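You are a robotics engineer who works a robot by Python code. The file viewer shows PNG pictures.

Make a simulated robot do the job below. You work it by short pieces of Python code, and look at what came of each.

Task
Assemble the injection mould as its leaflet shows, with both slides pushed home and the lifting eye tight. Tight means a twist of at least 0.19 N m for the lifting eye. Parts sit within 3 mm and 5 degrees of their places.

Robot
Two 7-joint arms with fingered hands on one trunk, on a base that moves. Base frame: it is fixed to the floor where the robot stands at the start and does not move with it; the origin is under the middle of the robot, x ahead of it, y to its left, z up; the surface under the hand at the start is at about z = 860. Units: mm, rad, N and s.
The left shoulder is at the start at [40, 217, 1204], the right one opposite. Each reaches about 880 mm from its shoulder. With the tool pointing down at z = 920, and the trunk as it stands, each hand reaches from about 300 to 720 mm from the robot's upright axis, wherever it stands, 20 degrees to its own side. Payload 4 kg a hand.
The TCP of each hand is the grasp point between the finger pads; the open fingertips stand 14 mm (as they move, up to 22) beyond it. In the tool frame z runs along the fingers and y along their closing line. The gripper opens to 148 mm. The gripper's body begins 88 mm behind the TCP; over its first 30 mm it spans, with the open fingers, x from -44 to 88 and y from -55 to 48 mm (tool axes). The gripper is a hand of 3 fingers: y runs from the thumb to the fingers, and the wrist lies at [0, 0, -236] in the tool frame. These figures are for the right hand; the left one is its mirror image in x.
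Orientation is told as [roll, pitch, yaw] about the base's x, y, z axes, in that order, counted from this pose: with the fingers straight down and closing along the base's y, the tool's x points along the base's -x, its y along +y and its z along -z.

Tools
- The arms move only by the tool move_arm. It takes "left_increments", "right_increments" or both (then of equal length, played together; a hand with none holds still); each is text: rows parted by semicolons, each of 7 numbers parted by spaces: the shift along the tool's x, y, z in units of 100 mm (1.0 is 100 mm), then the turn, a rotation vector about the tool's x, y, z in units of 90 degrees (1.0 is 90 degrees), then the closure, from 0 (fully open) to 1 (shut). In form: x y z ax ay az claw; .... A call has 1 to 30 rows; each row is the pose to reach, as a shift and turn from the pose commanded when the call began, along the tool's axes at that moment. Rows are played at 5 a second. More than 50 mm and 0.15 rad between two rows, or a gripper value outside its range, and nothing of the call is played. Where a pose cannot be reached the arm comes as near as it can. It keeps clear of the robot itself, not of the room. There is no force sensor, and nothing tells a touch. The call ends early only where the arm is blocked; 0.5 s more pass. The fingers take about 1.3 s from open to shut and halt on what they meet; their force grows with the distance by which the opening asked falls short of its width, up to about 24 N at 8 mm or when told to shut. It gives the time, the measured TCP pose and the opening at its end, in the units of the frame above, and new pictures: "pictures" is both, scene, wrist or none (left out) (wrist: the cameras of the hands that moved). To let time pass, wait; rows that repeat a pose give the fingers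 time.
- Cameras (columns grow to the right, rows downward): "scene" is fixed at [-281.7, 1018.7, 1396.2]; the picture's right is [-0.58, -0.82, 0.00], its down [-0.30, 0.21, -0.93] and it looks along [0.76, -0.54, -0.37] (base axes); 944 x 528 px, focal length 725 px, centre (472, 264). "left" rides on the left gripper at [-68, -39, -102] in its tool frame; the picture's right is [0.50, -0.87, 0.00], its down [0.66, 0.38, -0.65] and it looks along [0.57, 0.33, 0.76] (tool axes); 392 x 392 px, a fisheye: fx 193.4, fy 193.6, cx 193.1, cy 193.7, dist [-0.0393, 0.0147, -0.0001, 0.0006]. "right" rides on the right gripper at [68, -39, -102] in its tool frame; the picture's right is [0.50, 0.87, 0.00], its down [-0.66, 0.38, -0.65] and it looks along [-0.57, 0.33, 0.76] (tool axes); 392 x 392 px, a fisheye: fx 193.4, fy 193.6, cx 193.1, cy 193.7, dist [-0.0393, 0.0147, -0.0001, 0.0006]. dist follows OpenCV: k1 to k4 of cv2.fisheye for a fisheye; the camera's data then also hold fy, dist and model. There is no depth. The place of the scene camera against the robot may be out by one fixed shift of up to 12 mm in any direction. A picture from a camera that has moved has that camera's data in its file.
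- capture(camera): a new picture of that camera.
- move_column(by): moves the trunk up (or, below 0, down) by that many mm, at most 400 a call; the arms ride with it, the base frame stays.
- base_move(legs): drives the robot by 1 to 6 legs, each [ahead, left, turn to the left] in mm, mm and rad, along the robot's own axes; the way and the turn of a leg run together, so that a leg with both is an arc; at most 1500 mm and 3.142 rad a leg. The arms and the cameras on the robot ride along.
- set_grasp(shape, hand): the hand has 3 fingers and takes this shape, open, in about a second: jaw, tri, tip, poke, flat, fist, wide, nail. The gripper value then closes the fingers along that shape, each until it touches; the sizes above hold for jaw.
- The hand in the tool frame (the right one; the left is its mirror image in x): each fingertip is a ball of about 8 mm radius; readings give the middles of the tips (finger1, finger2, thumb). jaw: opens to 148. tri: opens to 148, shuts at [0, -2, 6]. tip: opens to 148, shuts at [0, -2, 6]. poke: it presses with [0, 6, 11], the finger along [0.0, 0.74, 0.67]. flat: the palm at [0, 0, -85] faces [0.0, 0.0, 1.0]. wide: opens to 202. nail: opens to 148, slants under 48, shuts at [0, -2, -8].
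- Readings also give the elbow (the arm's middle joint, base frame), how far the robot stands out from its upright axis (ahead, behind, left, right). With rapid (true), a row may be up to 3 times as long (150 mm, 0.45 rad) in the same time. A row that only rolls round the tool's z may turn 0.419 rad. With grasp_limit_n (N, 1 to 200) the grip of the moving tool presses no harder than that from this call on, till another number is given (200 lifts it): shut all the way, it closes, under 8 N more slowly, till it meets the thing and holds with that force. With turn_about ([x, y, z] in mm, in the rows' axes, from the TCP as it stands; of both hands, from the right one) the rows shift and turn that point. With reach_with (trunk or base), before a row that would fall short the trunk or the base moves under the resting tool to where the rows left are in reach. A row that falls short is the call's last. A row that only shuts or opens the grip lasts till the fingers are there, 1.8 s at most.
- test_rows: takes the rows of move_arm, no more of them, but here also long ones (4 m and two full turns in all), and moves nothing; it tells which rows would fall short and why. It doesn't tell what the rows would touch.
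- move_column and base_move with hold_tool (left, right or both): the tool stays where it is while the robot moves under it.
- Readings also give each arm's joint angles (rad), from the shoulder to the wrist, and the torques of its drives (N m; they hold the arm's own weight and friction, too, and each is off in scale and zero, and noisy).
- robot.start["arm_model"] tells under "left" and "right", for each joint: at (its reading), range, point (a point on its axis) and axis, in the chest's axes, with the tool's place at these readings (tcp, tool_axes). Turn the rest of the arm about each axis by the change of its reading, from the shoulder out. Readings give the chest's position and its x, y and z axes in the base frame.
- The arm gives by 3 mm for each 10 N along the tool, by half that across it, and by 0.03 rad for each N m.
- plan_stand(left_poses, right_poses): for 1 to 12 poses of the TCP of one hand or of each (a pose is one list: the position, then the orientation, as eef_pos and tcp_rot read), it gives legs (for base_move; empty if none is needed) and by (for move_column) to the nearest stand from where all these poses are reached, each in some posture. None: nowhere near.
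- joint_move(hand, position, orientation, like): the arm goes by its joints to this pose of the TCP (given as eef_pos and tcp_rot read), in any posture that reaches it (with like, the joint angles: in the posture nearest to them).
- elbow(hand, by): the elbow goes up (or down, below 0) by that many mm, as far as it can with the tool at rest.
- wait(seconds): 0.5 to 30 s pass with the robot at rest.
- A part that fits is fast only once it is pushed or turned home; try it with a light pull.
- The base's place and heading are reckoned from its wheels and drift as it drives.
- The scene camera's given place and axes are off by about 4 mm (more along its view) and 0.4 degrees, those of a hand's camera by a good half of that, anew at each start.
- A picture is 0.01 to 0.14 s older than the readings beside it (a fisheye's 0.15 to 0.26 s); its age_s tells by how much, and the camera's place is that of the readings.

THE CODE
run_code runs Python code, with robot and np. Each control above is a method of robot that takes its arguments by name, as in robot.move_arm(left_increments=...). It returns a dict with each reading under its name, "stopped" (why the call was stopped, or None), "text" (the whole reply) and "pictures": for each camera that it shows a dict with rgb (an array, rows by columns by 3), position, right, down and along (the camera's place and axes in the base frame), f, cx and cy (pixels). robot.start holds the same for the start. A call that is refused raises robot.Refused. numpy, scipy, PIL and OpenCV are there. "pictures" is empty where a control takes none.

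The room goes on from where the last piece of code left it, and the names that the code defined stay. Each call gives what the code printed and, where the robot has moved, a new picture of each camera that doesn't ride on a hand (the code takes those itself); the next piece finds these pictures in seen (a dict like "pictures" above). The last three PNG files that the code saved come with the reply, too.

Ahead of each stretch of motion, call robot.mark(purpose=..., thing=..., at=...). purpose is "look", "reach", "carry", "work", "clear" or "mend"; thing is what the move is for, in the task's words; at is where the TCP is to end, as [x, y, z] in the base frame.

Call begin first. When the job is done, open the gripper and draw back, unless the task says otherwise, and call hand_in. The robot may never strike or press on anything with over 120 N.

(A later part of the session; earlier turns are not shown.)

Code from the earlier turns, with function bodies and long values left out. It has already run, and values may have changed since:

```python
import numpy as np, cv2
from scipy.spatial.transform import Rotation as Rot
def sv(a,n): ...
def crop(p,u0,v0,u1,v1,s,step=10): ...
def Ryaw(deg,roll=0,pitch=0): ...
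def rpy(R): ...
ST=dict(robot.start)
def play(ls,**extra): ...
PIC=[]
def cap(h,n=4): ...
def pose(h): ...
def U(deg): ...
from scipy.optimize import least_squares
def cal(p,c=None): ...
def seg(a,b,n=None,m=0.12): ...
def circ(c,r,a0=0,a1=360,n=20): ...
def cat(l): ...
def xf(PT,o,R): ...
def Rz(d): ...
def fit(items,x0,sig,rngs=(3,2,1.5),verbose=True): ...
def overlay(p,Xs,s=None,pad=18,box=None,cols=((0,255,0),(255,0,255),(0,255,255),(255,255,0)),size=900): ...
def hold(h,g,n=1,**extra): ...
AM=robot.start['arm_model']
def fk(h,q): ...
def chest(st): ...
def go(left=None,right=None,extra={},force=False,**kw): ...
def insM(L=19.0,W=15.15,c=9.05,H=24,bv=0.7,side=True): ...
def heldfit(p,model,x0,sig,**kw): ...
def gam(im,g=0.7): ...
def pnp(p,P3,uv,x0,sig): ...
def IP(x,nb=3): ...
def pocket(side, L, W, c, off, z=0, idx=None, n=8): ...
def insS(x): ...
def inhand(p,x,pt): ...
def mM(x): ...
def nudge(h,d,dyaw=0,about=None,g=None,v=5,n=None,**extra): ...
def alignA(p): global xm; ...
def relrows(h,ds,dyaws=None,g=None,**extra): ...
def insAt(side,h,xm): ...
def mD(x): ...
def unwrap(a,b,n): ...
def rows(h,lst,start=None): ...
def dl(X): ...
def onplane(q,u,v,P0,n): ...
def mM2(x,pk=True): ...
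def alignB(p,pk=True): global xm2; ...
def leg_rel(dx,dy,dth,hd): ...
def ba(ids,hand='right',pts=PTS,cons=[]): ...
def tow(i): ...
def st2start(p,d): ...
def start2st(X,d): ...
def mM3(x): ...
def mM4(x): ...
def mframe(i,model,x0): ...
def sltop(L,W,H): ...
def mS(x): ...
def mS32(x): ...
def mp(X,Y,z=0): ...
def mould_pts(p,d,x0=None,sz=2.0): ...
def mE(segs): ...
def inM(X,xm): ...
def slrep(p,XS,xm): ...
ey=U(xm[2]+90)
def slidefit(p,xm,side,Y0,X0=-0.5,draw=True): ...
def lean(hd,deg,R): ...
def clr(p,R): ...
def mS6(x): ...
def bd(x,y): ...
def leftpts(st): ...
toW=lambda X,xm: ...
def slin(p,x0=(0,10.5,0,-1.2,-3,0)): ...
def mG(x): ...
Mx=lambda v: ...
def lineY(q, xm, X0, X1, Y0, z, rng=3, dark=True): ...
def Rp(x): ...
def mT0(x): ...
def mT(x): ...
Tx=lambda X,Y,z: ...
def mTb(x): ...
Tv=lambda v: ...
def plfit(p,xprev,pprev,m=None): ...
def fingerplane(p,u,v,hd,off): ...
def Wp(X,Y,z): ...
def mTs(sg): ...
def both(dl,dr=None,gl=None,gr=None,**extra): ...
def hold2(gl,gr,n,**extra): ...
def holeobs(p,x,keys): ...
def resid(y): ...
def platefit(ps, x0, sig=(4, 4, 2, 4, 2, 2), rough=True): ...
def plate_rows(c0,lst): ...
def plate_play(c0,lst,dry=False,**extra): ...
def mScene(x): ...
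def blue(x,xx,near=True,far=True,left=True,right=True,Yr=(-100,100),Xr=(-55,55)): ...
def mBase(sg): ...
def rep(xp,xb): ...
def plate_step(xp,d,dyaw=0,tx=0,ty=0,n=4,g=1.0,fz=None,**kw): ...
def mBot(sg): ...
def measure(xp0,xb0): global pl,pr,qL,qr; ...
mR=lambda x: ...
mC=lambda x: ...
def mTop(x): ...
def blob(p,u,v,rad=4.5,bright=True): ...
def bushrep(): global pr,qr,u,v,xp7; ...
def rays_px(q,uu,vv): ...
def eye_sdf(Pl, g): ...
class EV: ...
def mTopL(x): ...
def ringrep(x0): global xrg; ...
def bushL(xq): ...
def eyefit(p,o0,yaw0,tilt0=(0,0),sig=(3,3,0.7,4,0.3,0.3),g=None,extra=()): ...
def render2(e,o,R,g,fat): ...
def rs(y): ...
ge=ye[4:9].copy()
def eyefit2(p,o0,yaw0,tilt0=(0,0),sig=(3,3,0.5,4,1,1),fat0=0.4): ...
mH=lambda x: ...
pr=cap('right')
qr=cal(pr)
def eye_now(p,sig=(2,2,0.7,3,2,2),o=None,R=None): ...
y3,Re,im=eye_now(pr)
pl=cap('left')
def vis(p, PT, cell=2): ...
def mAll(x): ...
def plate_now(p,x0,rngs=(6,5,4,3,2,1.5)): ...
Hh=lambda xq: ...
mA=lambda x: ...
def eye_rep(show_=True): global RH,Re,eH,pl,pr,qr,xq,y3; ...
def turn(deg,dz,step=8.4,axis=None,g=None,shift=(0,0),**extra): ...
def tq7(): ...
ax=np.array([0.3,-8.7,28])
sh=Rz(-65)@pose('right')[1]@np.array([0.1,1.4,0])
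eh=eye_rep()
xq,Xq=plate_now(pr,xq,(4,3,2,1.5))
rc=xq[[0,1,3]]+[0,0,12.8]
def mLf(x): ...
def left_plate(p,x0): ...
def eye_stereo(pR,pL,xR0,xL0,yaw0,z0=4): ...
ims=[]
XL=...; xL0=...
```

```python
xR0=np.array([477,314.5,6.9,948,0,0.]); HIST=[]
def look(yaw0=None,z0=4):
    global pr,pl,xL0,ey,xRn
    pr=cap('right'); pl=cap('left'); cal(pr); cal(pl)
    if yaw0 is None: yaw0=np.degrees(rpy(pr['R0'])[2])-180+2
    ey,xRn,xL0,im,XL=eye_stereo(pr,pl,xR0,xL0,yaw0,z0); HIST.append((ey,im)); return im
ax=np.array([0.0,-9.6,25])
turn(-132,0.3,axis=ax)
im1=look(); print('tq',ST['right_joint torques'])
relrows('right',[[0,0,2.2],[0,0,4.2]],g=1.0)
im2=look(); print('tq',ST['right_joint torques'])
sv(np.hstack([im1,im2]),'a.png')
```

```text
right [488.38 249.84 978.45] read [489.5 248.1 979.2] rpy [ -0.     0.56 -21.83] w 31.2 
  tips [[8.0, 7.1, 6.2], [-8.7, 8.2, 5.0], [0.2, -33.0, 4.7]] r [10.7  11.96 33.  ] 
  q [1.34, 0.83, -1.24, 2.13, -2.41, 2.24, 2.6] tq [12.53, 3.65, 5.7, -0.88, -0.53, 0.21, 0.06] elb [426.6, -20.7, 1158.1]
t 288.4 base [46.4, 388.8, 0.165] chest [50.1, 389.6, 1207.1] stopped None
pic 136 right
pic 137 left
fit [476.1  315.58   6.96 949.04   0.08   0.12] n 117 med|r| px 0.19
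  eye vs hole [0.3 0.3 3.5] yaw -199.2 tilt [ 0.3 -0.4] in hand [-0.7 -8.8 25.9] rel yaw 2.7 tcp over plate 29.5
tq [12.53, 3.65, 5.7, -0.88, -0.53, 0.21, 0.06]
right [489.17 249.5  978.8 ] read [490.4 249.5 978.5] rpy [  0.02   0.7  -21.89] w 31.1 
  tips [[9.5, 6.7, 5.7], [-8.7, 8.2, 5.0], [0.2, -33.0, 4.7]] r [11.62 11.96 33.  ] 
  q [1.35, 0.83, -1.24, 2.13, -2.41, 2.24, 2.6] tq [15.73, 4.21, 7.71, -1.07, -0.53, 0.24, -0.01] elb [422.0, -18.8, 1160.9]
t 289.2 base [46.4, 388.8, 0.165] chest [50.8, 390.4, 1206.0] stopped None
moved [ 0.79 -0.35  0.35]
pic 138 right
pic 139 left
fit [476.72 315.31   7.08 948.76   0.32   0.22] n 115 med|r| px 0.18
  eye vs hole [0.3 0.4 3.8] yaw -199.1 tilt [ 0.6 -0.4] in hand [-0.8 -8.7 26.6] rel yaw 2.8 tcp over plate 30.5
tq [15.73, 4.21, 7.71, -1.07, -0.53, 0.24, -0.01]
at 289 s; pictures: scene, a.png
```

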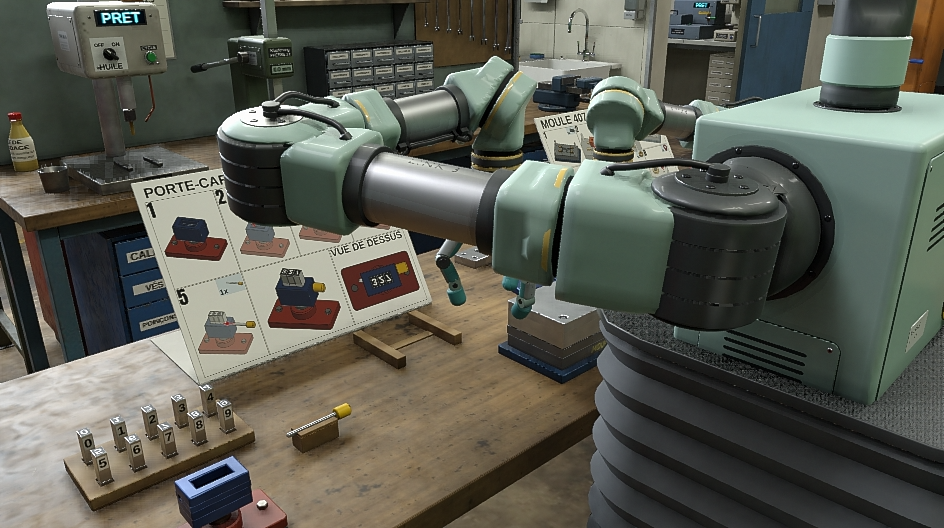

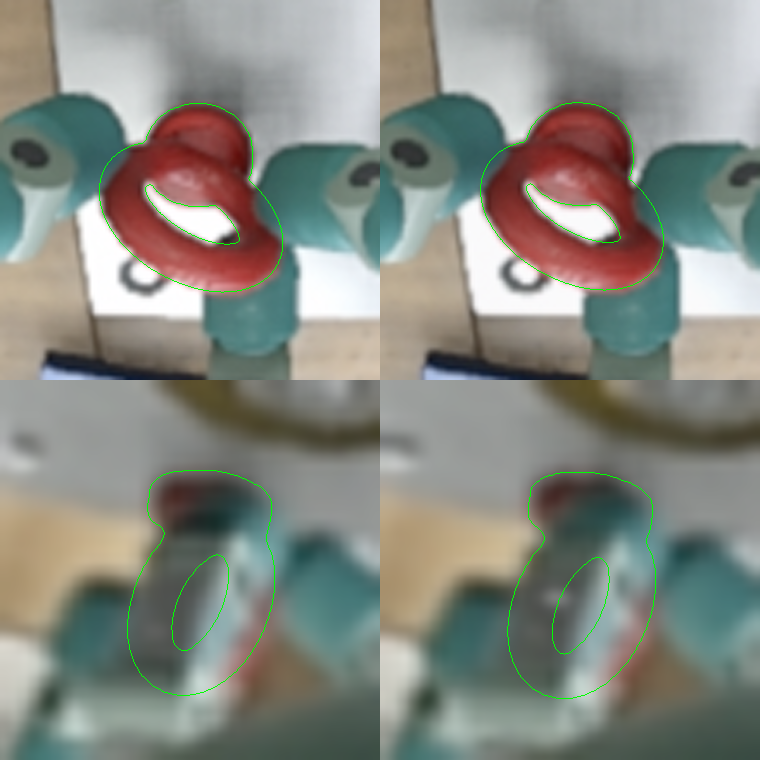

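```python
AX=np.array([486.1,240.3]); ZPL=948.2
def regrip(eye_yaw,gap,psi_max=303,roles=(-90,150,30),limit=18):
    psi0=np.degrees(rpy(pose('right')[1])[2]); psi0=(psi0+45)%360-45 if ST['right_joint angles'][6]>-2 else psi0%360
    best=max(((eye_yaw+90+k*180-ro,ro) for ro in roles for k in range(-6,7) if eye_yaw+90+k*180-ro<=psi_max))
    psi,ro=best; hr=psi+ro; P,R=pose('right'); T=np.array([*(AX-11.5*U(hr)[:2]),ZPL+gap+23.6+6.2]); d=psi-psi0; print('psi',round(psi0),'->',round(psi),'role',ro,T)
    n=int(np.ceil(d/23))+1; wt=np.ones(n); wt[0]=0.5; wt[-1]=0.5; s=np.cumsum(wt)/wt.sum(); g=0.645
    Rt=Ryaw(psi0); l=[(P,R,g)]
    for t in s:
        a=np.clip(t*1.0,0,1); pos=P+(T-P)*a+[0,0,6*min(1,t/0.08,(1-t)/0.12)]; l.append((pos,Rz(d*t)@Rt,g))
    hold('right',g,1)
    l=l[1:]+[l[-1]]
    tt=robot.test_rows(right_increments=rows('right',l))['text']
    if 'short' in tt: raise RuntimeError(tt)
    play({'right':l},rapid=True); return psi,ro
psi,ro=regrip(160.9,3.5)
im=look(160.9,3.5); sv(im,'a.png'); sv(gam(crop(cal(pr),90,90,300,260,4.5,0)),'b.png')
```

```text
psi -22 -> 281 role 150 [482.34 229.43 981.5 ]
right [489.77 246.9  982.17] read [490.6 247.9 980.6] rpy [  0.     0.03 -21.84] w 71.9 
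  tips [[37.9, 21.7, 5.7], [-37.8, 21.6, 6.7], [-0.1, -44.1, 6.5]] r [43.67 43.54 44.1 ] 
  q [1.35, 0.83, -1.24, 2.14, -2.41, 2.25, 2.6] tq [13.65, 1.39, 6.48, -0.64, -0.06, 0.07, 0.0] elb [423.8, -18.3, 1160.3]
t 290.9 base [46.4, 388.8, 0.165] chest [51.6, 389.2, 1207.2] stopped None
right [482.35 229.29 980.24] read [482.5 228.6 981.1] rpy [ -0.18  -0.14 -79.16] w 71.4 
  tips [[37.9, 21.7, 5.7], [-37.8, 21.6, 6.7], [-0.1, -44.1, 6.5]] r [43.67 43.54 44.1 ] 
  q [1.9, 0.87, -1.97, 2.18, -1.95, 1.59, -2.38] tq [13.59, -2.69, 6.14, -1.39, -0.09, 0.04, -0.05] elb [407.2, -33.4, 1280.3]
t 294.4 base [46.4, 388.8, 0.165] chest [52.0, 390.1, 1209.1] stopped None
pic 140 right
pic 141 left
fit [476.25 314.32   8.05 948.05  -0.37   0.08] n 71 med|r| px 0.14
  eye vs hole [ 0.6 -1.1  3. ] yaw 160.9 tilt [-0.3 -0.6] in hand [ 8.7  7.1 28.6] rel yaw 60.1 tcp over plate 31.7
at 294 s; pictures: scene, a.png, b.png
```

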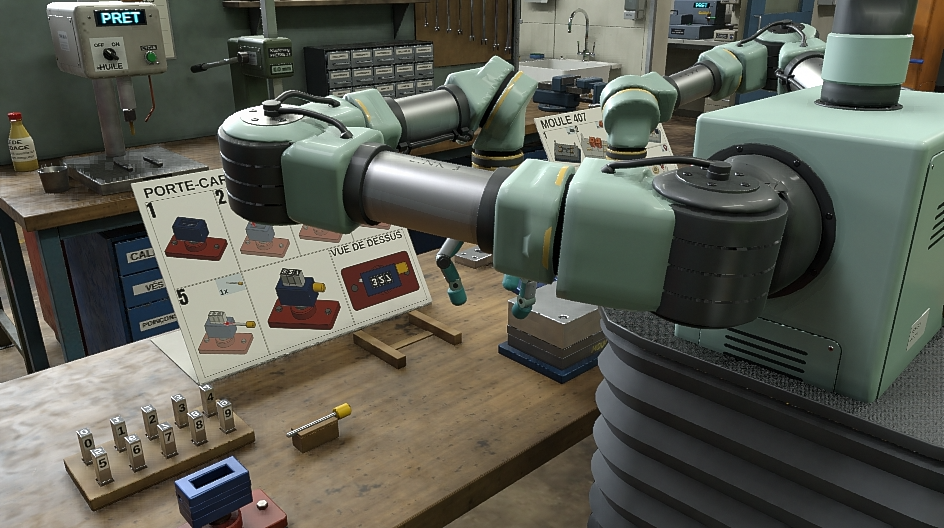

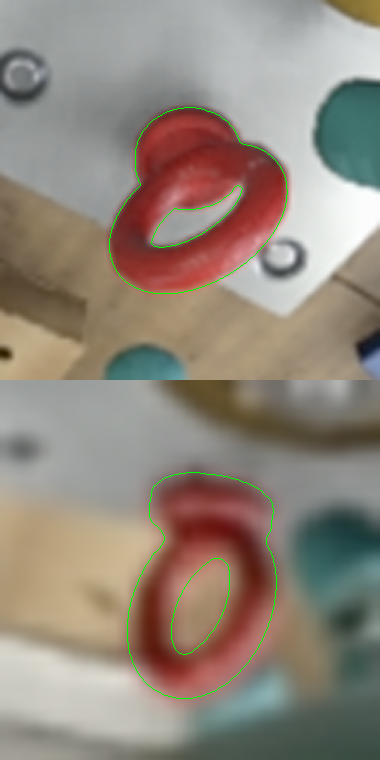

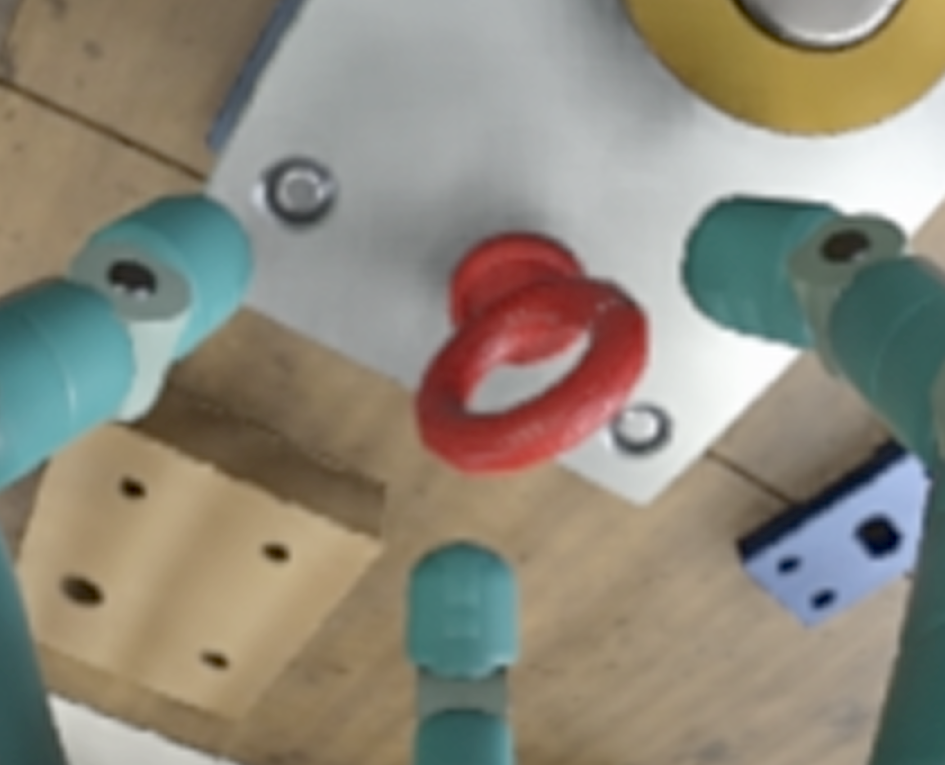

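```python
hold('right',1.0,11,grasp_limit_n=14)
t=np.array(ST['right_fingertips']); rr=np.hypot(t[:,0],t[:,1])
im1=look(160.9,3)
if sorted(rr)[1]<14 and rr.max()>30:
    ax=pr['R0'].T@(Hh(xRn)+Rp(xRn)@ey[:3]*[0.5,0.5,1]-pr['tcp0']); print(ax)
    turn(-155,-0.6,step=15,axis=ax,rapid=True)
    im2=look(160.9-155+2,2.5); print('tq7',tq7())
    sv(np.hstack([im1,im2]),'a.png')
```

```text
right [481.96 230.92 979.51] read [481.5 229.2 979.4] rpy [ -0.36  -0.22 -79.24] w 17.7 
  tips [[30.2, 18.0, 6.3], [-8.7, 6.6, 4.7], [0.0, -9.6, 6.8]] r [35.16 10.92  9.6 ] 
  q [1.9, 0.87, -1.97, 2.18, -1.95, 1.59, -2.38] tq [14.95, -1.86, 7.4, -2.39, -0.63, -0.12, -0.01] elb [408.6, -33.1, 1281.7]
t 298.5 base [46.4, 388.8, 0.165] chest [51.9, 390.2, 1209.1] stopped None
pic 142 right
pic 143 left
fit [477.93 315.75   6.93 948.14  -0.23   0.02] n 61 med|r| px 0.09
  eye vs hole [ 0.7 -1.1  3.1] yaw 159.7 tilt [ 0.1 -0.6] in hand [ 8.2  7.8 27.9] rel yaw 59.0 tcp over plate 31.1
[ 8.78  7.45 27.87]
right [488.23 251.06 979.34] read [487.3 249.9 979. ] rpy [ -0.5   -0.49 125.35] w 17.5 
  tips [[29.0, 17.5, 5.3], [-9.8, 7.1, 6.3], [0.2, -9.0, 6.2]] r [33.87 12.1   9.  ] 
  q [1.63, 0.86, -1.63, 2.15, -2.13, 1.85, 0.26] tq [15.78, -0.63, 9.04, -1.93, -1.19, -1.02, 0.04] elb [424.8, -26.6, 1222.8]
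t 301.5 base [46.3, 388.8, 0.165] chest [50.5, 388.5, 1210.9] stopped None
pic 144 right
pic 145 left
fit [478.28 312.88   6.76 949.34  -0.33   0.21] n 106 med|r| px 0.15
  eye vs hole [0.5 0.9 4.6] yaw 2.4 tilt [ 0.3 -0.7] in hand [ 9.4  7.4 24.8] rel yaw 57.1 tcp over plate 29.6
tq7 0.04
at 301 s; pictures: scene, a.png
```

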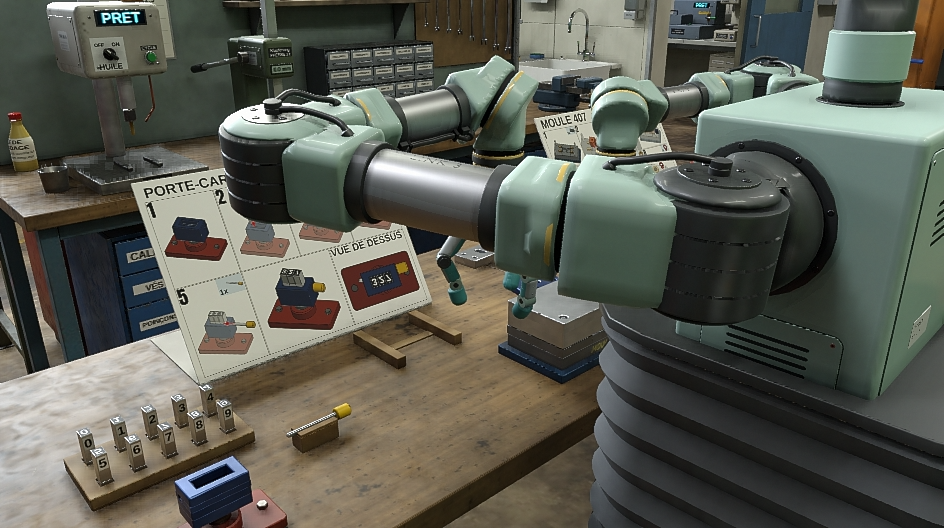

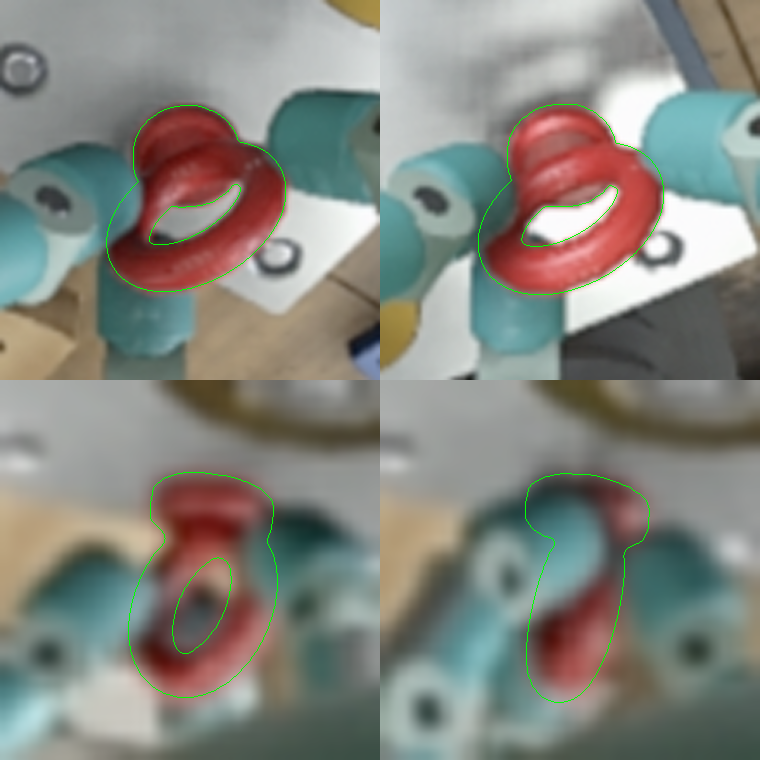

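```python
def side_force():
    qq=np.array(ST['right_joint angles']); tq=np.array(ST['right_joint torques']); bx,by,bh=ST['robot x, y, heading']; C=Rz(np.degrees(bh)); m=AM['right']
    R=np.eye(3); ax=[]
    for i in range(7):
        a=np.array(m['axis'][i],float); a/=np.linalg.norm(a); ax.append(R@a); R=R@Rot.from_rotvec(a*(qq[i]-m['at'][i])).as_matrix()
    p,B,pts=fk('right',qq); J=np.array([C@np.cross(ax[i],p-pts[i])/1000 for i in range(7)])
    F=np.linalg.solve(J[4:6,:2],tq[4:6]-[-0.09,0.04]); Fz=(tq[0]-13.6-J[0,:2]@F)/J[0,2]
    return np.array([*F,Fz])
F=side_force(); print('force on the eye',F)
turn(-155,-0.9,step=15,axis=np.array([9.0,7.4,26]),shift=-F[:2]*0.2,rapid=True)
im2=look(2.4-155,2); print('tq7',tq7(),side_force()); sv(im2,'a.png')
```

```text
force on the eye [4.99 2.6  2.59]
right [490.22 230.53 979.98] read [491.4 229.6 979.8] rpy [ -0.41  -0.64 -29.25] w 16.7 
  tips [[29.9, 18.2, 6.2], [-10.0, 5.2, 6.0], [0.2, -9.0, 6.2]] r [35.   11.27  9.  ] 
  q [1.31, 0.87, -1.2, 2.15, -2.47, 2.28, 2.67] tq [14.67, 3.95, 7.57, -1.62, -0.97, 0.13, 0.08] elb [412.6, -31.6, 1158.7]
t 304.3 base [46.4, 388.8, 0.165] chest [50.0, 389.2, 1211.3] stopped None
pic 146 right
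pic 147 left
fit [478.6  315.79   6.01 950.31   0.15   0.34] n 109 med|r| px 0.19
  eye vs hole [-0.1  0.2  2.6] yaw -150.9 tilt [-0.2 -0.6] in hand [ 8.9  7.9 27.1] rel yaw 58.3 tcp over plate 29.9
tq7 0.08 [ 3.02 -5.41  1.59]
at 304 s; pictures: scene, a.png
```

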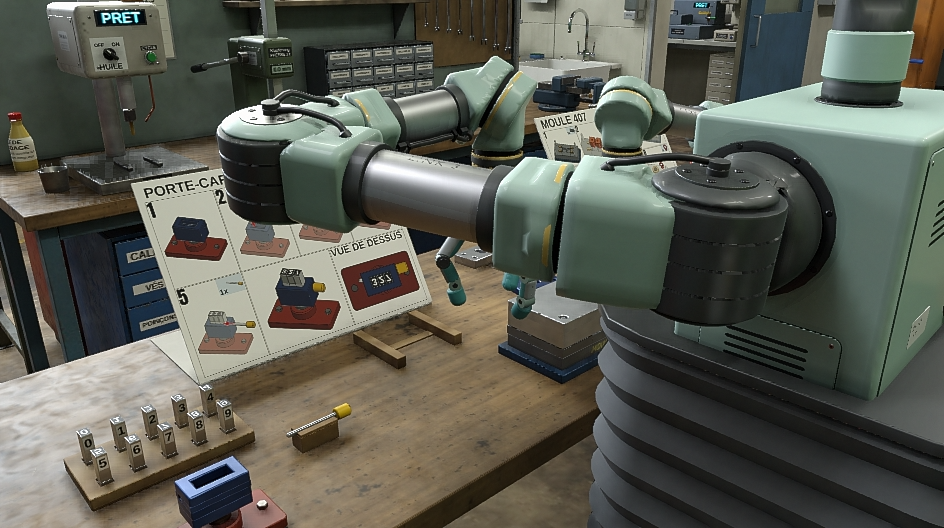

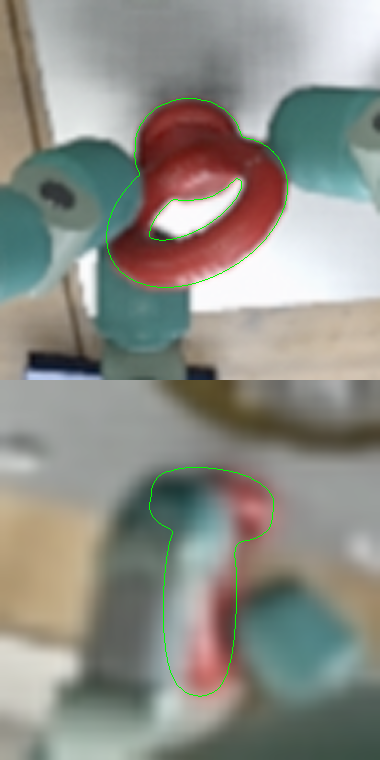

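```python
ey_yaw=ey[3]+xRn[2]
psi,ro=regrip(ey_yaw,2.2)
im0=look(ey_yaw,2)
def grip_ok():
    t=np.array(ST['right_fingertips']); rr=np.hypot(t[:,0],t[:,1]); return sorted(rr)[1]<14 and rr.max()>30
def cur_axis(): return pr['R0'].T@(Hh(xRn)+Rp(xRn)@(ey[:3]*[0.5,0.5,1])-pr['tcp0'])
ideal=11.5*np.array([{-90:0,150:0.866,30:-0.866}[ro],{-90:-1,150:0.5,30:0.5}[ro]]); print(cur_axis(),ideal)
ims=[im0]
if np.linalg.norm(cur_axis()[:2]-ideal)<3.2:
    hold('right',1.0,11,grasp_limit_n=14); ims.append(look(ey_yaw,2)); print(side_force())
    if grip_ok():
        F=side_force(); ax=cur_axis()
        turn(-150,-0.8,step=15,axis=ax,shift=-F[:2]*0.1,rapid=True); ims.append(look(ey_yaw-150,1.5)); print('tq7',tq7(),side_force())
sv(np.hstack(ims),'a.png')
```

```text
psi -29 -> 269 role 30 [480.51 250.35 980.2 ]
right [490.91 228.95 980.  ] read [493.  225.8 979.5] rpy [ -0.37  -0.55 -29.19] w 72.2 
  tips [[39.0, 22.4, 5.6], [-36.8, 21.5, 5.5], [0.2, -43.6, 5.9]] r [44.98 42.62 43.6 ] 
  q [1.31, 0.87, -1.2, 2.15, -2.46, 2.28, 2.66] tq [13.36, 1.96, 6.29, -0.4, -0.05, 0.08, 0.01] elb [412.9, -33.5, 1156.9]
t 306.3 base [46.4, 388.8, 0.165] chest [51.1, 390.0, 1210.6] stopped None
right [480.26 251.6  979.11] read [479.6 250.1 980.4] rpy [ -0.11   0.1  -90.8 ] w 72.2 
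  tips [[38.2, 21.8, 5.4], [-37.2, 21.9, 5.8], [0.2, -43.6, 5.9]] r [43.98 43.17 43.6 ] 
  q [1.87, 0.82, -1.94, 2.17, -1.96, 1.59, -2.12] tq [13.99, -2.13, 6.21, -1.2, 0.01, -0.01, -0.05] elb [420.6, -16.4, 1279.9]
t 309.7 base [46.4, 388.8, 0.165] chest [50.8, 389.9, 1210.5] stopped None
pic 148 right
pic 149 left
fit [477.23 314.79   8.12 948.27  -0.2    0.19] n 77 med|r| px 0.10
  eye vs hole [ 0.4 -1.2  2. ] yaw -148.3 tilt [-2.3  0.4] in hand [-12.1   8.4  28.5] rel yaw -57.5 tcp over plate 30.6
[-11.51   8.16  28.49] [-9.96  5.75]
right [480.36 250.71 979.16] read [480.9 249.9 980.2] rpy [ -0.02   0.02 -91.02] w 18.9 
  tips [[8.6, 6.1, 6.0], [-30.8, 18.5, 5.7], [0.2, -10.3, 5.1]] r [10.54 35.93 10.3 ] 
  q [1.87, 0.82, -1.94, 2.18, -1.96, 1.59, -2.12] tq [13.88, -1.87, 6.58, -1.17, 0.2, 0.2, 0.0] elb [418.4, -17.6, 1278.4]
t 314.7 base [46.4, 388.8, 0.165] chest [51.2, 389.8, 1210.5] stopped None
pic 150 right
pic 151 left
fit [478.39 314.35   7.12 948.28  -0.28  -0.11] n 76 med|r| px 0.10
  eye vs hole [ 0.3 -0.1  3.1] yaw -149.6 tilt [-0.7  0.4] in hand [-10.7   8.   27.4] rel yaw -58.6 tcp over plate 30.5
[-1.28 -0.11  1.58]
right [497.34 234.42 977.37] read [498.3 233.  979.3] rpy [  0.17   0.13 118.92] w 18.4 
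  tips [[7.7, 5.9, 5.7], [-31.4, 19.7, 6.3], [0.2, -10.3, 5.1]] r [ 9.7  37.07 10.3 ] 
  q [1.62, 0.88, -1.62, 2.12, -2.15, 1.88, 0.29] tq [15.08, 0.72, 7.97, -2.29, -1.42, -0.57, 0.11] elb [417.2, -35.3, 1222.9]
t 317.5 base [46.4, 388.9, 0.165] chest [48.6, 388.4, 1209.5] stopped None
pic 152 right
pic 153 left
fit [477.13 312.75   6.74 948.58  -0.22   0.07] n 108 med|r| px 0.17
  eye vs hole [-0.1  0.9  2. ] yaw -297.8 tilt [-0.2  0.2] in hand [-9.8  7.7 26.5] rel yaw -56.7 tcp over plate 28.5
tq7 0.11 [ 5.51 -1.23  0.75]
at 317 s; pictures: scene, a.png
```

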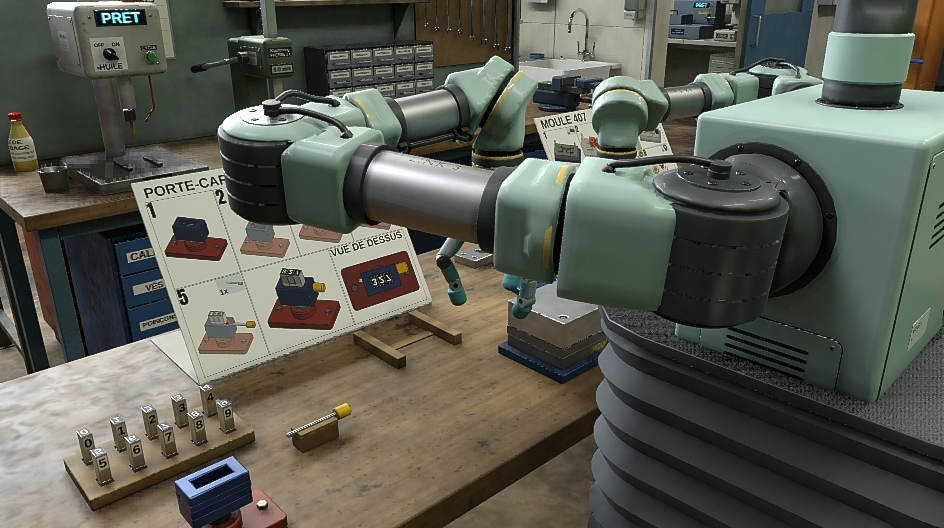

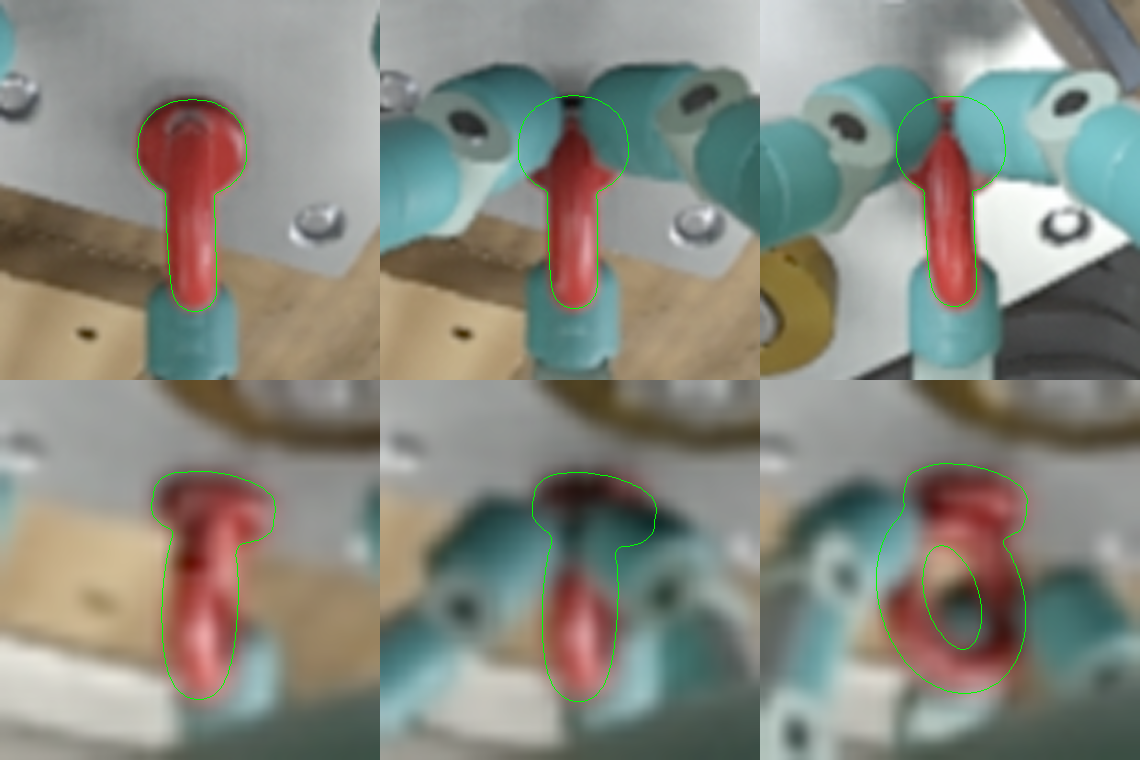

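```python
def lag(ro): return ((ey[3]+xRn[2])-(np.degrees(rpy(pr['R0'])[2])+ro-90)+90)%180-90
print(lag(ro)); ims=[]
for k in range(2):
    F=side_force(); yw=ey[3]+xRn[2]; ax=cur_axis()
    turn(-75,-0.3,step=15,axis=ax,shift=-F[:2]*0.15,rapid=True); t7=tq7()
    ims.append(look(yw-75+(12 if t7>0.25 else 0),1.2)); print('tq7',t7,'F',side_force().round(1),'lag',lag(ro))
    if t7>0.25 or lag(ro)>8: break
sv(np.hstack(ims),'a.png')
```

```text
3.2790605707560303
right [484.92 228.6  978.44] read [484.2 227.2 977.3] rpy [ 0.42  0.22 44.14] w 18.0 
  tips [[9.0, 5.2, 7.0], [-28.8, 18.5, 4.9], [-0.1, -11.0, 6.5]] r [10.39 34.23 11.  ] 
  q [1.46, 0.91, -1.4, 2.16, -2.27, 2.06, 1.52] tq [14.67, 1.97, 7.67, -2.66, -1.55, -0.34, 0.16] elb [412.1, -43.0, 1189.0]
t 319.2 base [46.4, 388.8, 0.165] chest [48.4, 388.6, 1209.5] stopped None
pic 154 right
pic 155 left
fit [476.08 314.69   7.27 949.68   0.26  -0.08] n 72 med|r| px 0.15
  eye vs hole [1.  0.7 2.2] yaw -368.7 tilt [-1.1 -2. ] in hand [-10.    7.7  27. ] rel yaw -52.9 tcp over plate 29.1
tq7 0.16 F [ 5.7 -3.7 -0.2] lag 7.143073987535843
right [474.49 237.93 978.87] read [474.2 236.3 977.3] rpy [  0.64  -0.28 -31.02] w 5.7 
  tips [[-0.2, 3.2, 3.7], [-19.0, 11.5, 5.4], [0.4, -6.4, 5.7]] r [ 3.21 22.21  6.41] 
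  q [1.31, 0.87, -1.2, 2.21, -2.44, 2.26, 2.77] tq [12.78, 2.45, 6.42, -0.56, -0.13, 0.14, 0.02] elb [412.8, -33.4, 1151.0]
t 321.1 base [46.4, 388.9, 0.165] chest [50.7, 389.1, 1208.1] stopped None
pic 156 right
pic 157 left
fit [476.83 315.69   6.65 949.99   0.27   0.02] n 113 med|r| px 0.23
  eye vs hole [ 1.1 -1.3  1.5] yaw -368.8 tilt [-0.  -1.4] in hand [-9.4  7.8 27.8] rel yaw 22.3 tcp over plate 29.2
tq7 0.02 F [ 0.1 -0.9 -2.3] lag 82.25296470375298
at 321 s; pictures: scene, a.png
```

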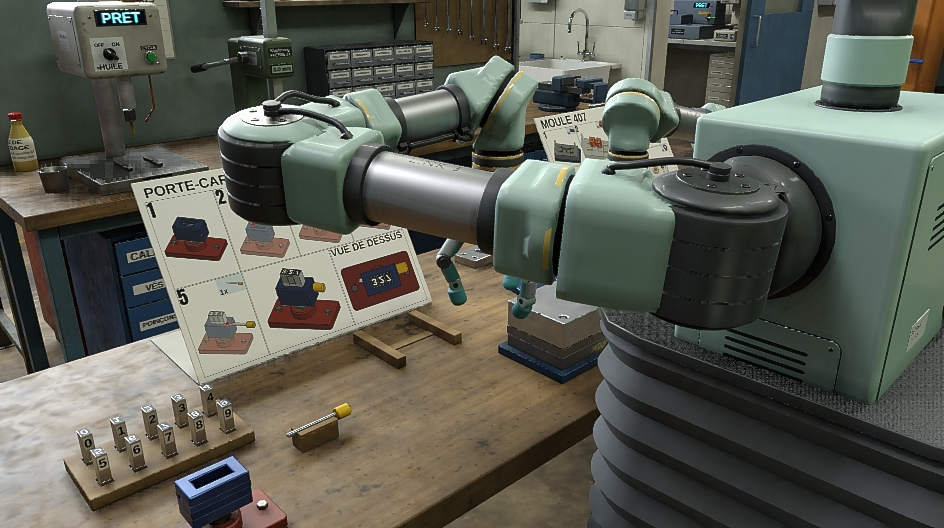

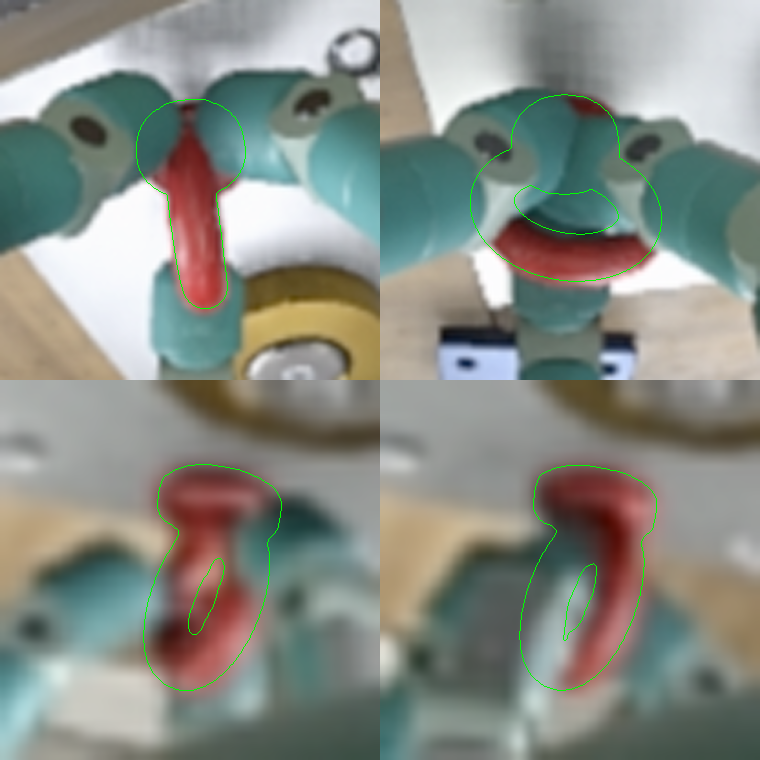

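```python
hold('right',0.645,1); free=[tq7()]
P,R=pose('right'); psi=-8.7+1.0; T=np.array([*(np.array([486.0,240.9])-12.5*U(psi-90)[:2]),P[2]+0.8])
go(right=[(T,Ryaw(psi),0.645,6)]); free.append(tq7()); ro=-90
ims=[look(-8.7,1.2)]; print(cur_axis(),free)
if np.linalg.norm(cur_axis()[:2]-[0,-12.5])<3:
    hold('right',1.0,12,grasp_limit_n=200); ims.append(look(-8.7,1.2)); print('tq7',tq7(),side_force(),lag(ro))
sv(np.hstack(ims),'a.png')
```

```text
right [475.14 237.13 976.98] read [475.2 236.6 977.2] rpy [  0.55  -0.17 -31.14] w 71.8 
  tips [[37.2, 22.4, 5.6], [-38.0, 21.3, 6.0], [-0.1, -43.7, 5.8]] r [43.42 43.56 43.7 ] 
  q [1.3, 0.87, -1.2, 2.21, -2.44, 2.26, 2.77] tq [13.24, 2.25, 6.22, -0.57, -0.06, 0.07, 0.0] elb [412.8, -33.4, 1151.0]
t 322.0 base [46.3, 388.8, 0.165] chest [50.9, 389.0, 1208.1] stopped None
right [487.83 252.71 978.98] read [488.9 253.4 980. ] rpy [ 0.01 -0.39 -7.63] w 72.1 
  tips [[37.2, 22.4, 5.6], [-38.0, 21.3, 6.0], [-0.1, -43.7, 5.8]] r [43.42 43.56 43.7 ] 
  q [1.38, 0.82, -1.29, 2.15, -2.39, 2.2, 2.4] tq [13.79, 2.0, 6.54, -0.27, -0.09, 0.08, -0.01] elb [425.1, -16.1, 1164.7]
t 323.7 base [46.4, 388.8, 0.165] chest [51.0, 389.2, 1208.1] stopped None
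pic 158 right
pic 159 left
fit [476.48 312.96   7.33 949.01   0.18  -0.06] n 117 med|r| px 0.14
  eye vs hole [0.  0.8 2.3] yaw -2.0 tilt [-0.1  0.3] in hand [  0.2 -13.4  27.9] rel yaw 5.6 tcp over plate 30.2
[  0.07 -13.82  27.85] [0.0, -0.01]
right [487.43 254.68 977.84] read [487.9 253.3 977. ] rpy [ 0.21 -0.17 -7.73] w 32.0 
  tips [[7.8, 4.5, 4.1], [-6.0, 4.8, 4.5], [0.6, -38.1, 4.9]] r [ 9.    7.68 38.1 ] 
  q [1.38, 0.82, -1.28, 2.15, -2.39, 2.19, 2.41] tq [15.64, 2.5, 7.38, -0.79, -0.31, 0.15, -0.07] elb [426.1, -19.3, 1163.7]
t 329.0 base [46.4, 388.8, 0.165] chest [51.1, 389.3, 1208.1] stopped None
pic 160 right
pic 161 left
fit [476.46 315.29   7.37 949.21   0.3    0.07] n 116 med|r| px 0.17
  eye vs hole [-0.   0.6  2.3] yaw -1.2 tilt [-0.4  0.5] in hand [ -0.4 -13.4  26.7] rel yaw 6.6 tcp over plate 29.0
tq7 -0.07 [ 0.78 -1.76  5.22] 6.563508795588177
at 329 s; pictures: scene, a.png
```

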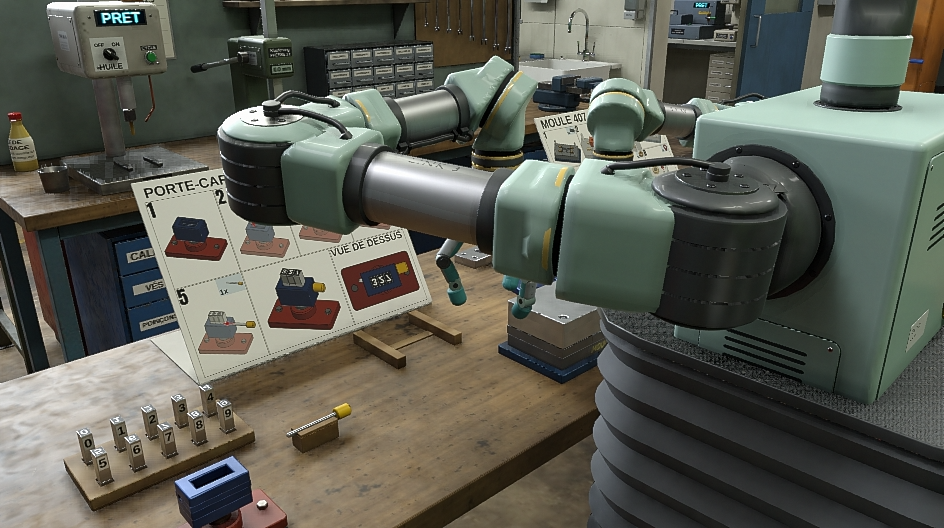

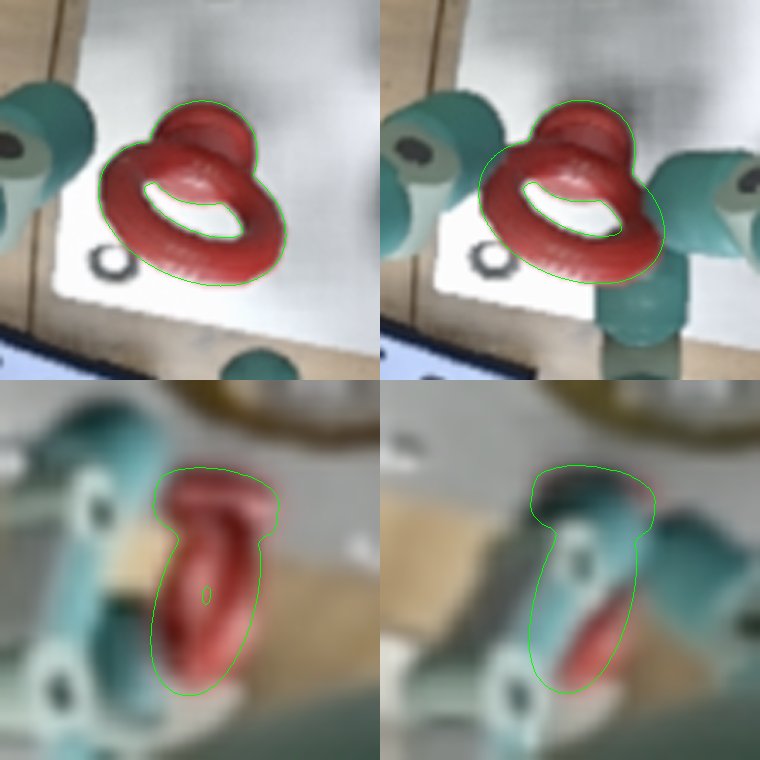

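```python
robot.mark(purpose='work',thing='lifting eye (tighten)',at=[490,253,977])
ax=cur_axis(); ims=[]
for d,dz in((-9,-0.8),(-7,0)):
    turn(d,dz,step=3.1,axis=ax); t7=tq7(); ims.append(look(ey[3]+xRn[2]-2,1.5)); print('>>> tq7',t7,'F',side_force().round(1),'lag',round(lag(ro),1),'eye yaw vs plate',round(ey[3],1))
    if t7>0.33: break
sv(np.hstack(ims),'a.png')
```

```text
right [489.56 254.39 977.15] read [489.8 253.6 976.9] rpy [  0.31   0.05 -16.63] w 32.0 
  tips [[9.1, 4.4, 4.8], [-6.4, 4.7, 4.9], [0.6, -38.1, 4.9]] r [10.11  7.94 38.1 ] 
  q [1.35, 0.82, -1.26, 2.14, -2.41, 2.22, 2.53] tq [15.18, 2.34, 7.6, -0.92, -0.81, 0.03, 0.02] elb [426.9, -16.4, 1158.7]
t 330.2 base [46.3, 388.8, 0.165] chest [50.7, 389.4, 1208.1] stopped None
pic 162 right
pic 163 left
fit [477.27 315.43   6.81 949.12   0.09   0.05] n 117 med|r| px 0.24
  eye vs hole [0.4 0.8 1.2] yaw -6.4 tilt [-0.3  0.3] in hand [ -0.7 -13.1  26.9] rel yaw 10.2 tcp over plate 28.1
>>> tq7 0.02 F [ 2.7 -3.4  2.9] lag 10.2 eye yaw vs plate -13.2
right [490.91 254.54 977.  ] read [491.8 252.4 976.5] rpy [  0.22   0.13 -23.31] w 31.7 
  tips [[7.6, 4.6, 4.9], [-6.4, 4.7, 4.9], [-0.1, -36.9, 4.0]] r [ 8.88  7.94 36.9 ] 
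  q [1.34, 0.82, -1.24, 2.14, -2.42, 2.24, 2.63] tq [15.08, 3.29, 7.56, -0.33, -0.11, 0.52, 0.04] elb [424.6, -15.9, 1155.0]
t 331.3 base [46.4, 388.8, 0.165] chest [51.2, 388.5, 1207.1] stopped None
pic 164 right
pic 165 left
fit [476.84 316.56   7.04 948.78   0.03   0.12] n 117 med|r| px 0.26
  eye vs hole [0.6 0.1 1.4] yaw -11.2 tilt [-0.5  0.6] in hand [ -1.  -13.   26.8] rel yaw 12.1 tcp over plate 28.3
>>> tq7 0.04 F [-0.3 -3.5  4.5] lag 12.1 eye yaw vs plate -18.2
at 331 s; pictures: scene, a.png
```

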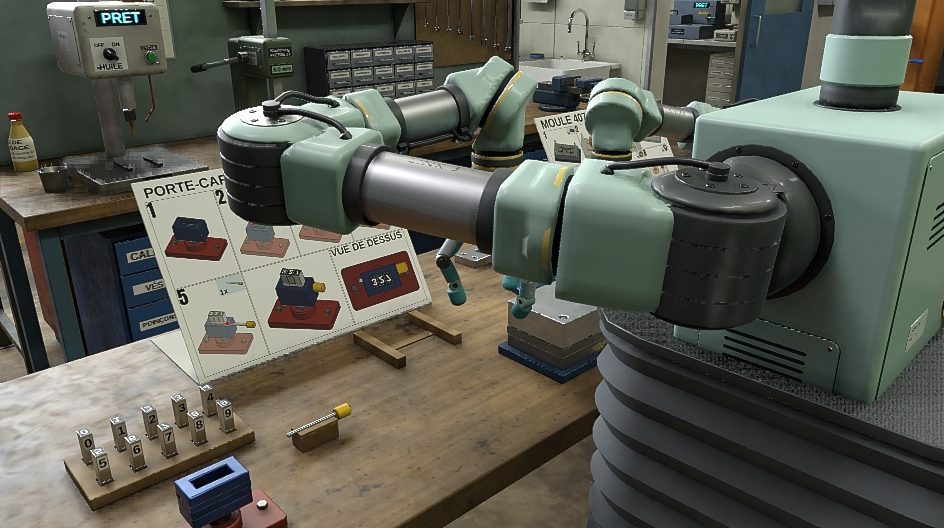

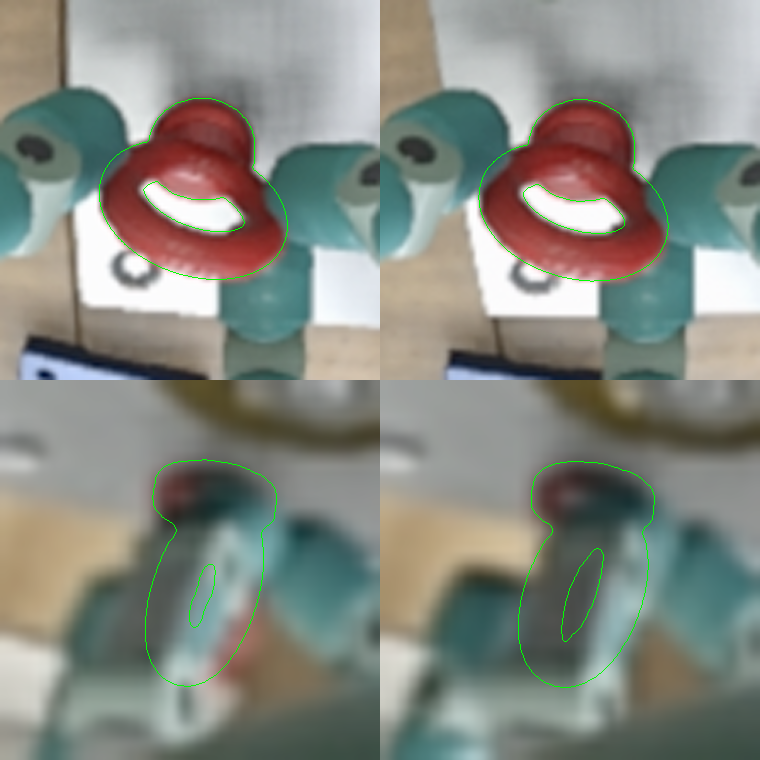

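```python
import inspect
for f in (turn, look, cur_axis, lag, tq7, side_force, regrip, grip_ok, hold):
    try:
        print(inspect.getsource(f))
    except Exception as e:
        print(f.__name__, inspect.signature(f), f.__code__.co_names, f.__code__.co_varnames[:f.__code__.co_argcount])
print(pose('right'))
print(AX, ZPL)
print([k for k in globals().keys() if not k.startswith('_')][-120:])
```

```text
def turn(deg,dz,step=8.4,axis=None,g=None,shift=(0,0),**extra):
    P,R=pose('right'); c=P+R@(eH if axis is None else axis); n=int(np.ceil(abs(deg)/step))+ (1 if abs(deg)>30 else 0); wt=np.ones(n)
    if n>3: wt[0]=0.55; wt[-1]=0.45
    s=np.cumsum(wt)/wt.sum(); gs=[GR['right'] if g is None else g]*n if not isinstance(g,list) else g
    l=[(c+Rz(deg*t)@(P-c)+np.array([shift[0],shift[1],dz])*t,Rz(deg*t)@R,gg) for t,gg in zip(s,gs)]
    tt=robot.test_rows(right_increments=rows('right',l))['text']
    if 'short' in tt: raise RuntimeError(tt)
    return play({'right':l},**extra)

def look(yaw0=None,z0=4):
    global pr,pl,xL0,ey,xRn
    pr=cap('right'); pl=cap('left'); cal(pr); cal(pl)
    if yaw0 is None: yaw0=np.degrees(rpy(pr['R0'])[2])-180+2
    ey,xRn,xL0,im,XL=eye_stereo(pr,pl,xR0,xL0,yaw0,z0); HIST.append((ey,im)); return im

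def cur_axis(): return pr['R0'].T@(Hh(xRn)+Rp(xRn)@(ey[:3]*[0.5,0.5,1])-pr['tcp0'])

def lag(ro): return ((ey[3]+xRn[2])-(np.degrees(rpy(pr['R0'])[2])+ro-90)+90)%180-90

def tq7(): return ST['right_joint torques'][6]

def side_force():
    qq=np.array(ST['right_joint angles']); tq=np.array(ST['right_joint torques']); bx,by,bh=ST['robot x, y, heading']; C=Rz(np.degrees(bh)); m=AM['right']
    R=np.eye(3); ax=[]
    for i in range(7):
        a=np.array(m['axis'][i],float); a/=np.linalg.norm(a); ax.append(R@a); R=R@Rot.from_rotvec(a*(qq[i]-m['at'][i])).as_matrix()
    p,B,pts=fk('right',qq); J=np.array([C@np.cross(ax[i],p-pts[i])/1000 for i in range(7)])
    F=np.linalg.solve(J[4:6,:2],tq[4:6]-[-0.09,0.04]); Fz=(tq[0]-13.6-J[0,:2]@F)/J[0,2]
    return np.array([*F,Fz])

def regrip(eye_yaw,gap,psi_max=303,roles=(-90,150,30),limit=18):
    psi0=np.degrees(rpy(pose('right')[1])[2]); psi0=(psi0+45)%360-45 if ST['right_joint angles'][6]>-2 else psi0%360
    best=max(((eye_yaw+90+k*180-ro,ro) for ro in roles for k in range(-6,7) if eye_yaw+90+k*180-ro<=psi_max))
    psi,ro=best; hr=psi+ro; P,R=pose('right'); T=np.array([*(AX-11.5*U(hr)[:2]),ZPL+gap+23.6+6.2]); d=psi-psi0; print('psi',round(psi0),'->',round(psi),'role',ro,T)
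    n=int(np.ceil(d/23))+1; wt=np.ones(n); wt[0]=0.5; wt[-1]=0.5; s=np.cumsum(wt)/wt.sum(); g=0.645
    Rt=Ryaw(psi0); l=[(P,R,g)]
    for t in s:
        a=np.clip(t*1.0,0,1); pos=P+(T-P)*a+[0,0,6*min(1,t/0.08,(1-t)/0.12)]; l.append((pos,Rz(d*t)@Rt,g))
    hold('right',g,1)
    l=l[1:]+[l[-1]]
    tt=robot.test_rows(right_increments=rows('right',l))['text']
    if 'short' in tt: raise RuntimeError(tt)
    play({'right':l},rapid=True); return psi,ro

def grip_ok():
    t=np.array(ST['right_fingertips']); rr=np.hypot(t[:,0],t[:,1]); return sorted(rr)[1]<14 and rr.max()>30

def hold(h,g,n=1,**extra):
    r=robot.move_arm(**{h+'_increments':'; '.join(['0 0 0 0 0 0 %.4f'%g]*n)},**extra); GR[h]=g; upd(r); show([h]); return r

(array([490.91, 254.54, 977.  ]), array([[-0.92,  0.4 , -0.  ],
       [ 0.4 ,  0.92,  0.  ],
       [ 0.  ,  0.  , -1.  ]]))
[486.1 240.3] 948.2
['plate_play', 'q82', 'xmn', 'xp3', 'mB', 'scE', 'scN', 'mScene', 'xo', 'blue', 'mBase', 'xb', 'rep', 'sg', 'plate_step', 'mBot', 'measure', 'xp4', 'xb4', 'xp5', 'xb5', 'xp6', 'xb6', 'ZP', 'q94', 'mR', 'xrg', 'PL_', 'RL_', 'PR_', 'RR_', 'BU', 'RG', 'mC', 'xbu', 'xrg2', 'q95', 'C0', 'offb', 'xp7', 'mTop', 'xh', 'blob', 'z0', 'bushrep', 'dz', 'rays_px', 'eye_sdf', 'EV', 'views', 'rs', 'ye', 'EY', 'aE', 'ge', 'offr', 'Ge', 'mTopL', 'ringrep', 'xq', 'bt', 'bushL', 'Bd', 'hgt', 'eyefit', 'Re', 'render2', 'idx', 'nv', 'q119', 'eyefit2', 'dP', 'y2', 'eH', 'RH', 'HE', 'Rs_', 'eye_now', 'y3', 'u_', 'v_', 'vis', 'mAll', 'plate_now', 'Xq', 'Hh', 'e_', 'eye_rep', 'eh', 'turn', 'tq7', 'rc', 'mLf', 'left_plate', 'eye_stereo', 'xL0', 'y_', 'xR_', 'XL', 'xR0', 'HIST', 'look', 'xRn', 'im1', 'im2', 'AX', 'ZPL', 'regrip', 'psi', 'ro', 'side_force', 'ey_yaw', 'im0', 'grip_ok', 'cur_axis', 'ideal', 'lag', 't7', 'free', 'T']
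at 331 s; pictures: none, as the robot has not moved
```

```python
im=look(-11.2+0*xRn[2],1.5) if False else look(ey[3],ey[2])
print(type(im))
from PIL import Image
Image.fromarray(pr['rgb']).resize((784,784),Image.LANCZOS).save('r.png')
Image.fromarray(pl['rgb']).resize((784,784),Image.LANCZOS).save('l.png')
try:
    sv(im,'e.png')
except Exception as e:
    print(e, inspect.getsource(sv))
print(lag(-90), tq7(), side_force(), ST['right_fingertips'], ST['right_joint torques'])
print(ST.keys())
```

```text
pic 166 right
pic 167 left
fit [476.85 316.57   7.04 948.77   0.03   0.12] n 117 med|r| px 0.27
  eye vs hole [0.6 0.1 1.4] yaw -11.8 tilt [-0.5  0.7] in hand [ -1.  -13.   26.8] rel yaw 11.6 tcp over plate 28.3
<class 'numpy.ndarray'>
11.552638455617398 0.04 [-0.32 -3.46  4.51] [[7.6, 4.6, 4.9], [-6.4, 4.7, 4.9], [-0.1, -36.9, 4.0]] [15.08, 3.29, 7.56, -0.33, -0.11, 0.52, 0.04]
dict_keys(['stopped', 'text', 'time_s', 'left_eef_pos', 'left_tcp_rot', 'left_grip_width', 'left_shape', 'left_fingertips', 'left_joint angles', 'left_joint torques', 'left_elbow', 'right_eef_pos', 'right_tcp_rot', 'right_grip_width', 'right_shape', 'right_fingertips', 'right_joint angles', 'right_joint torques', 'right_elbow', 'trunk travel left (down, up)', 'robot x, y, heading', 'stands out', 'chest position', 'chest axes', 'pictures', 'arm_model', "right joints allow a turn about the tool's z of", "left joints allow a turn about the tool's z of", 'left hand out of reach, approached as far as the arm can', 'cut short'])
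at 331 s; pictures: r.png, l.png, e.png
```

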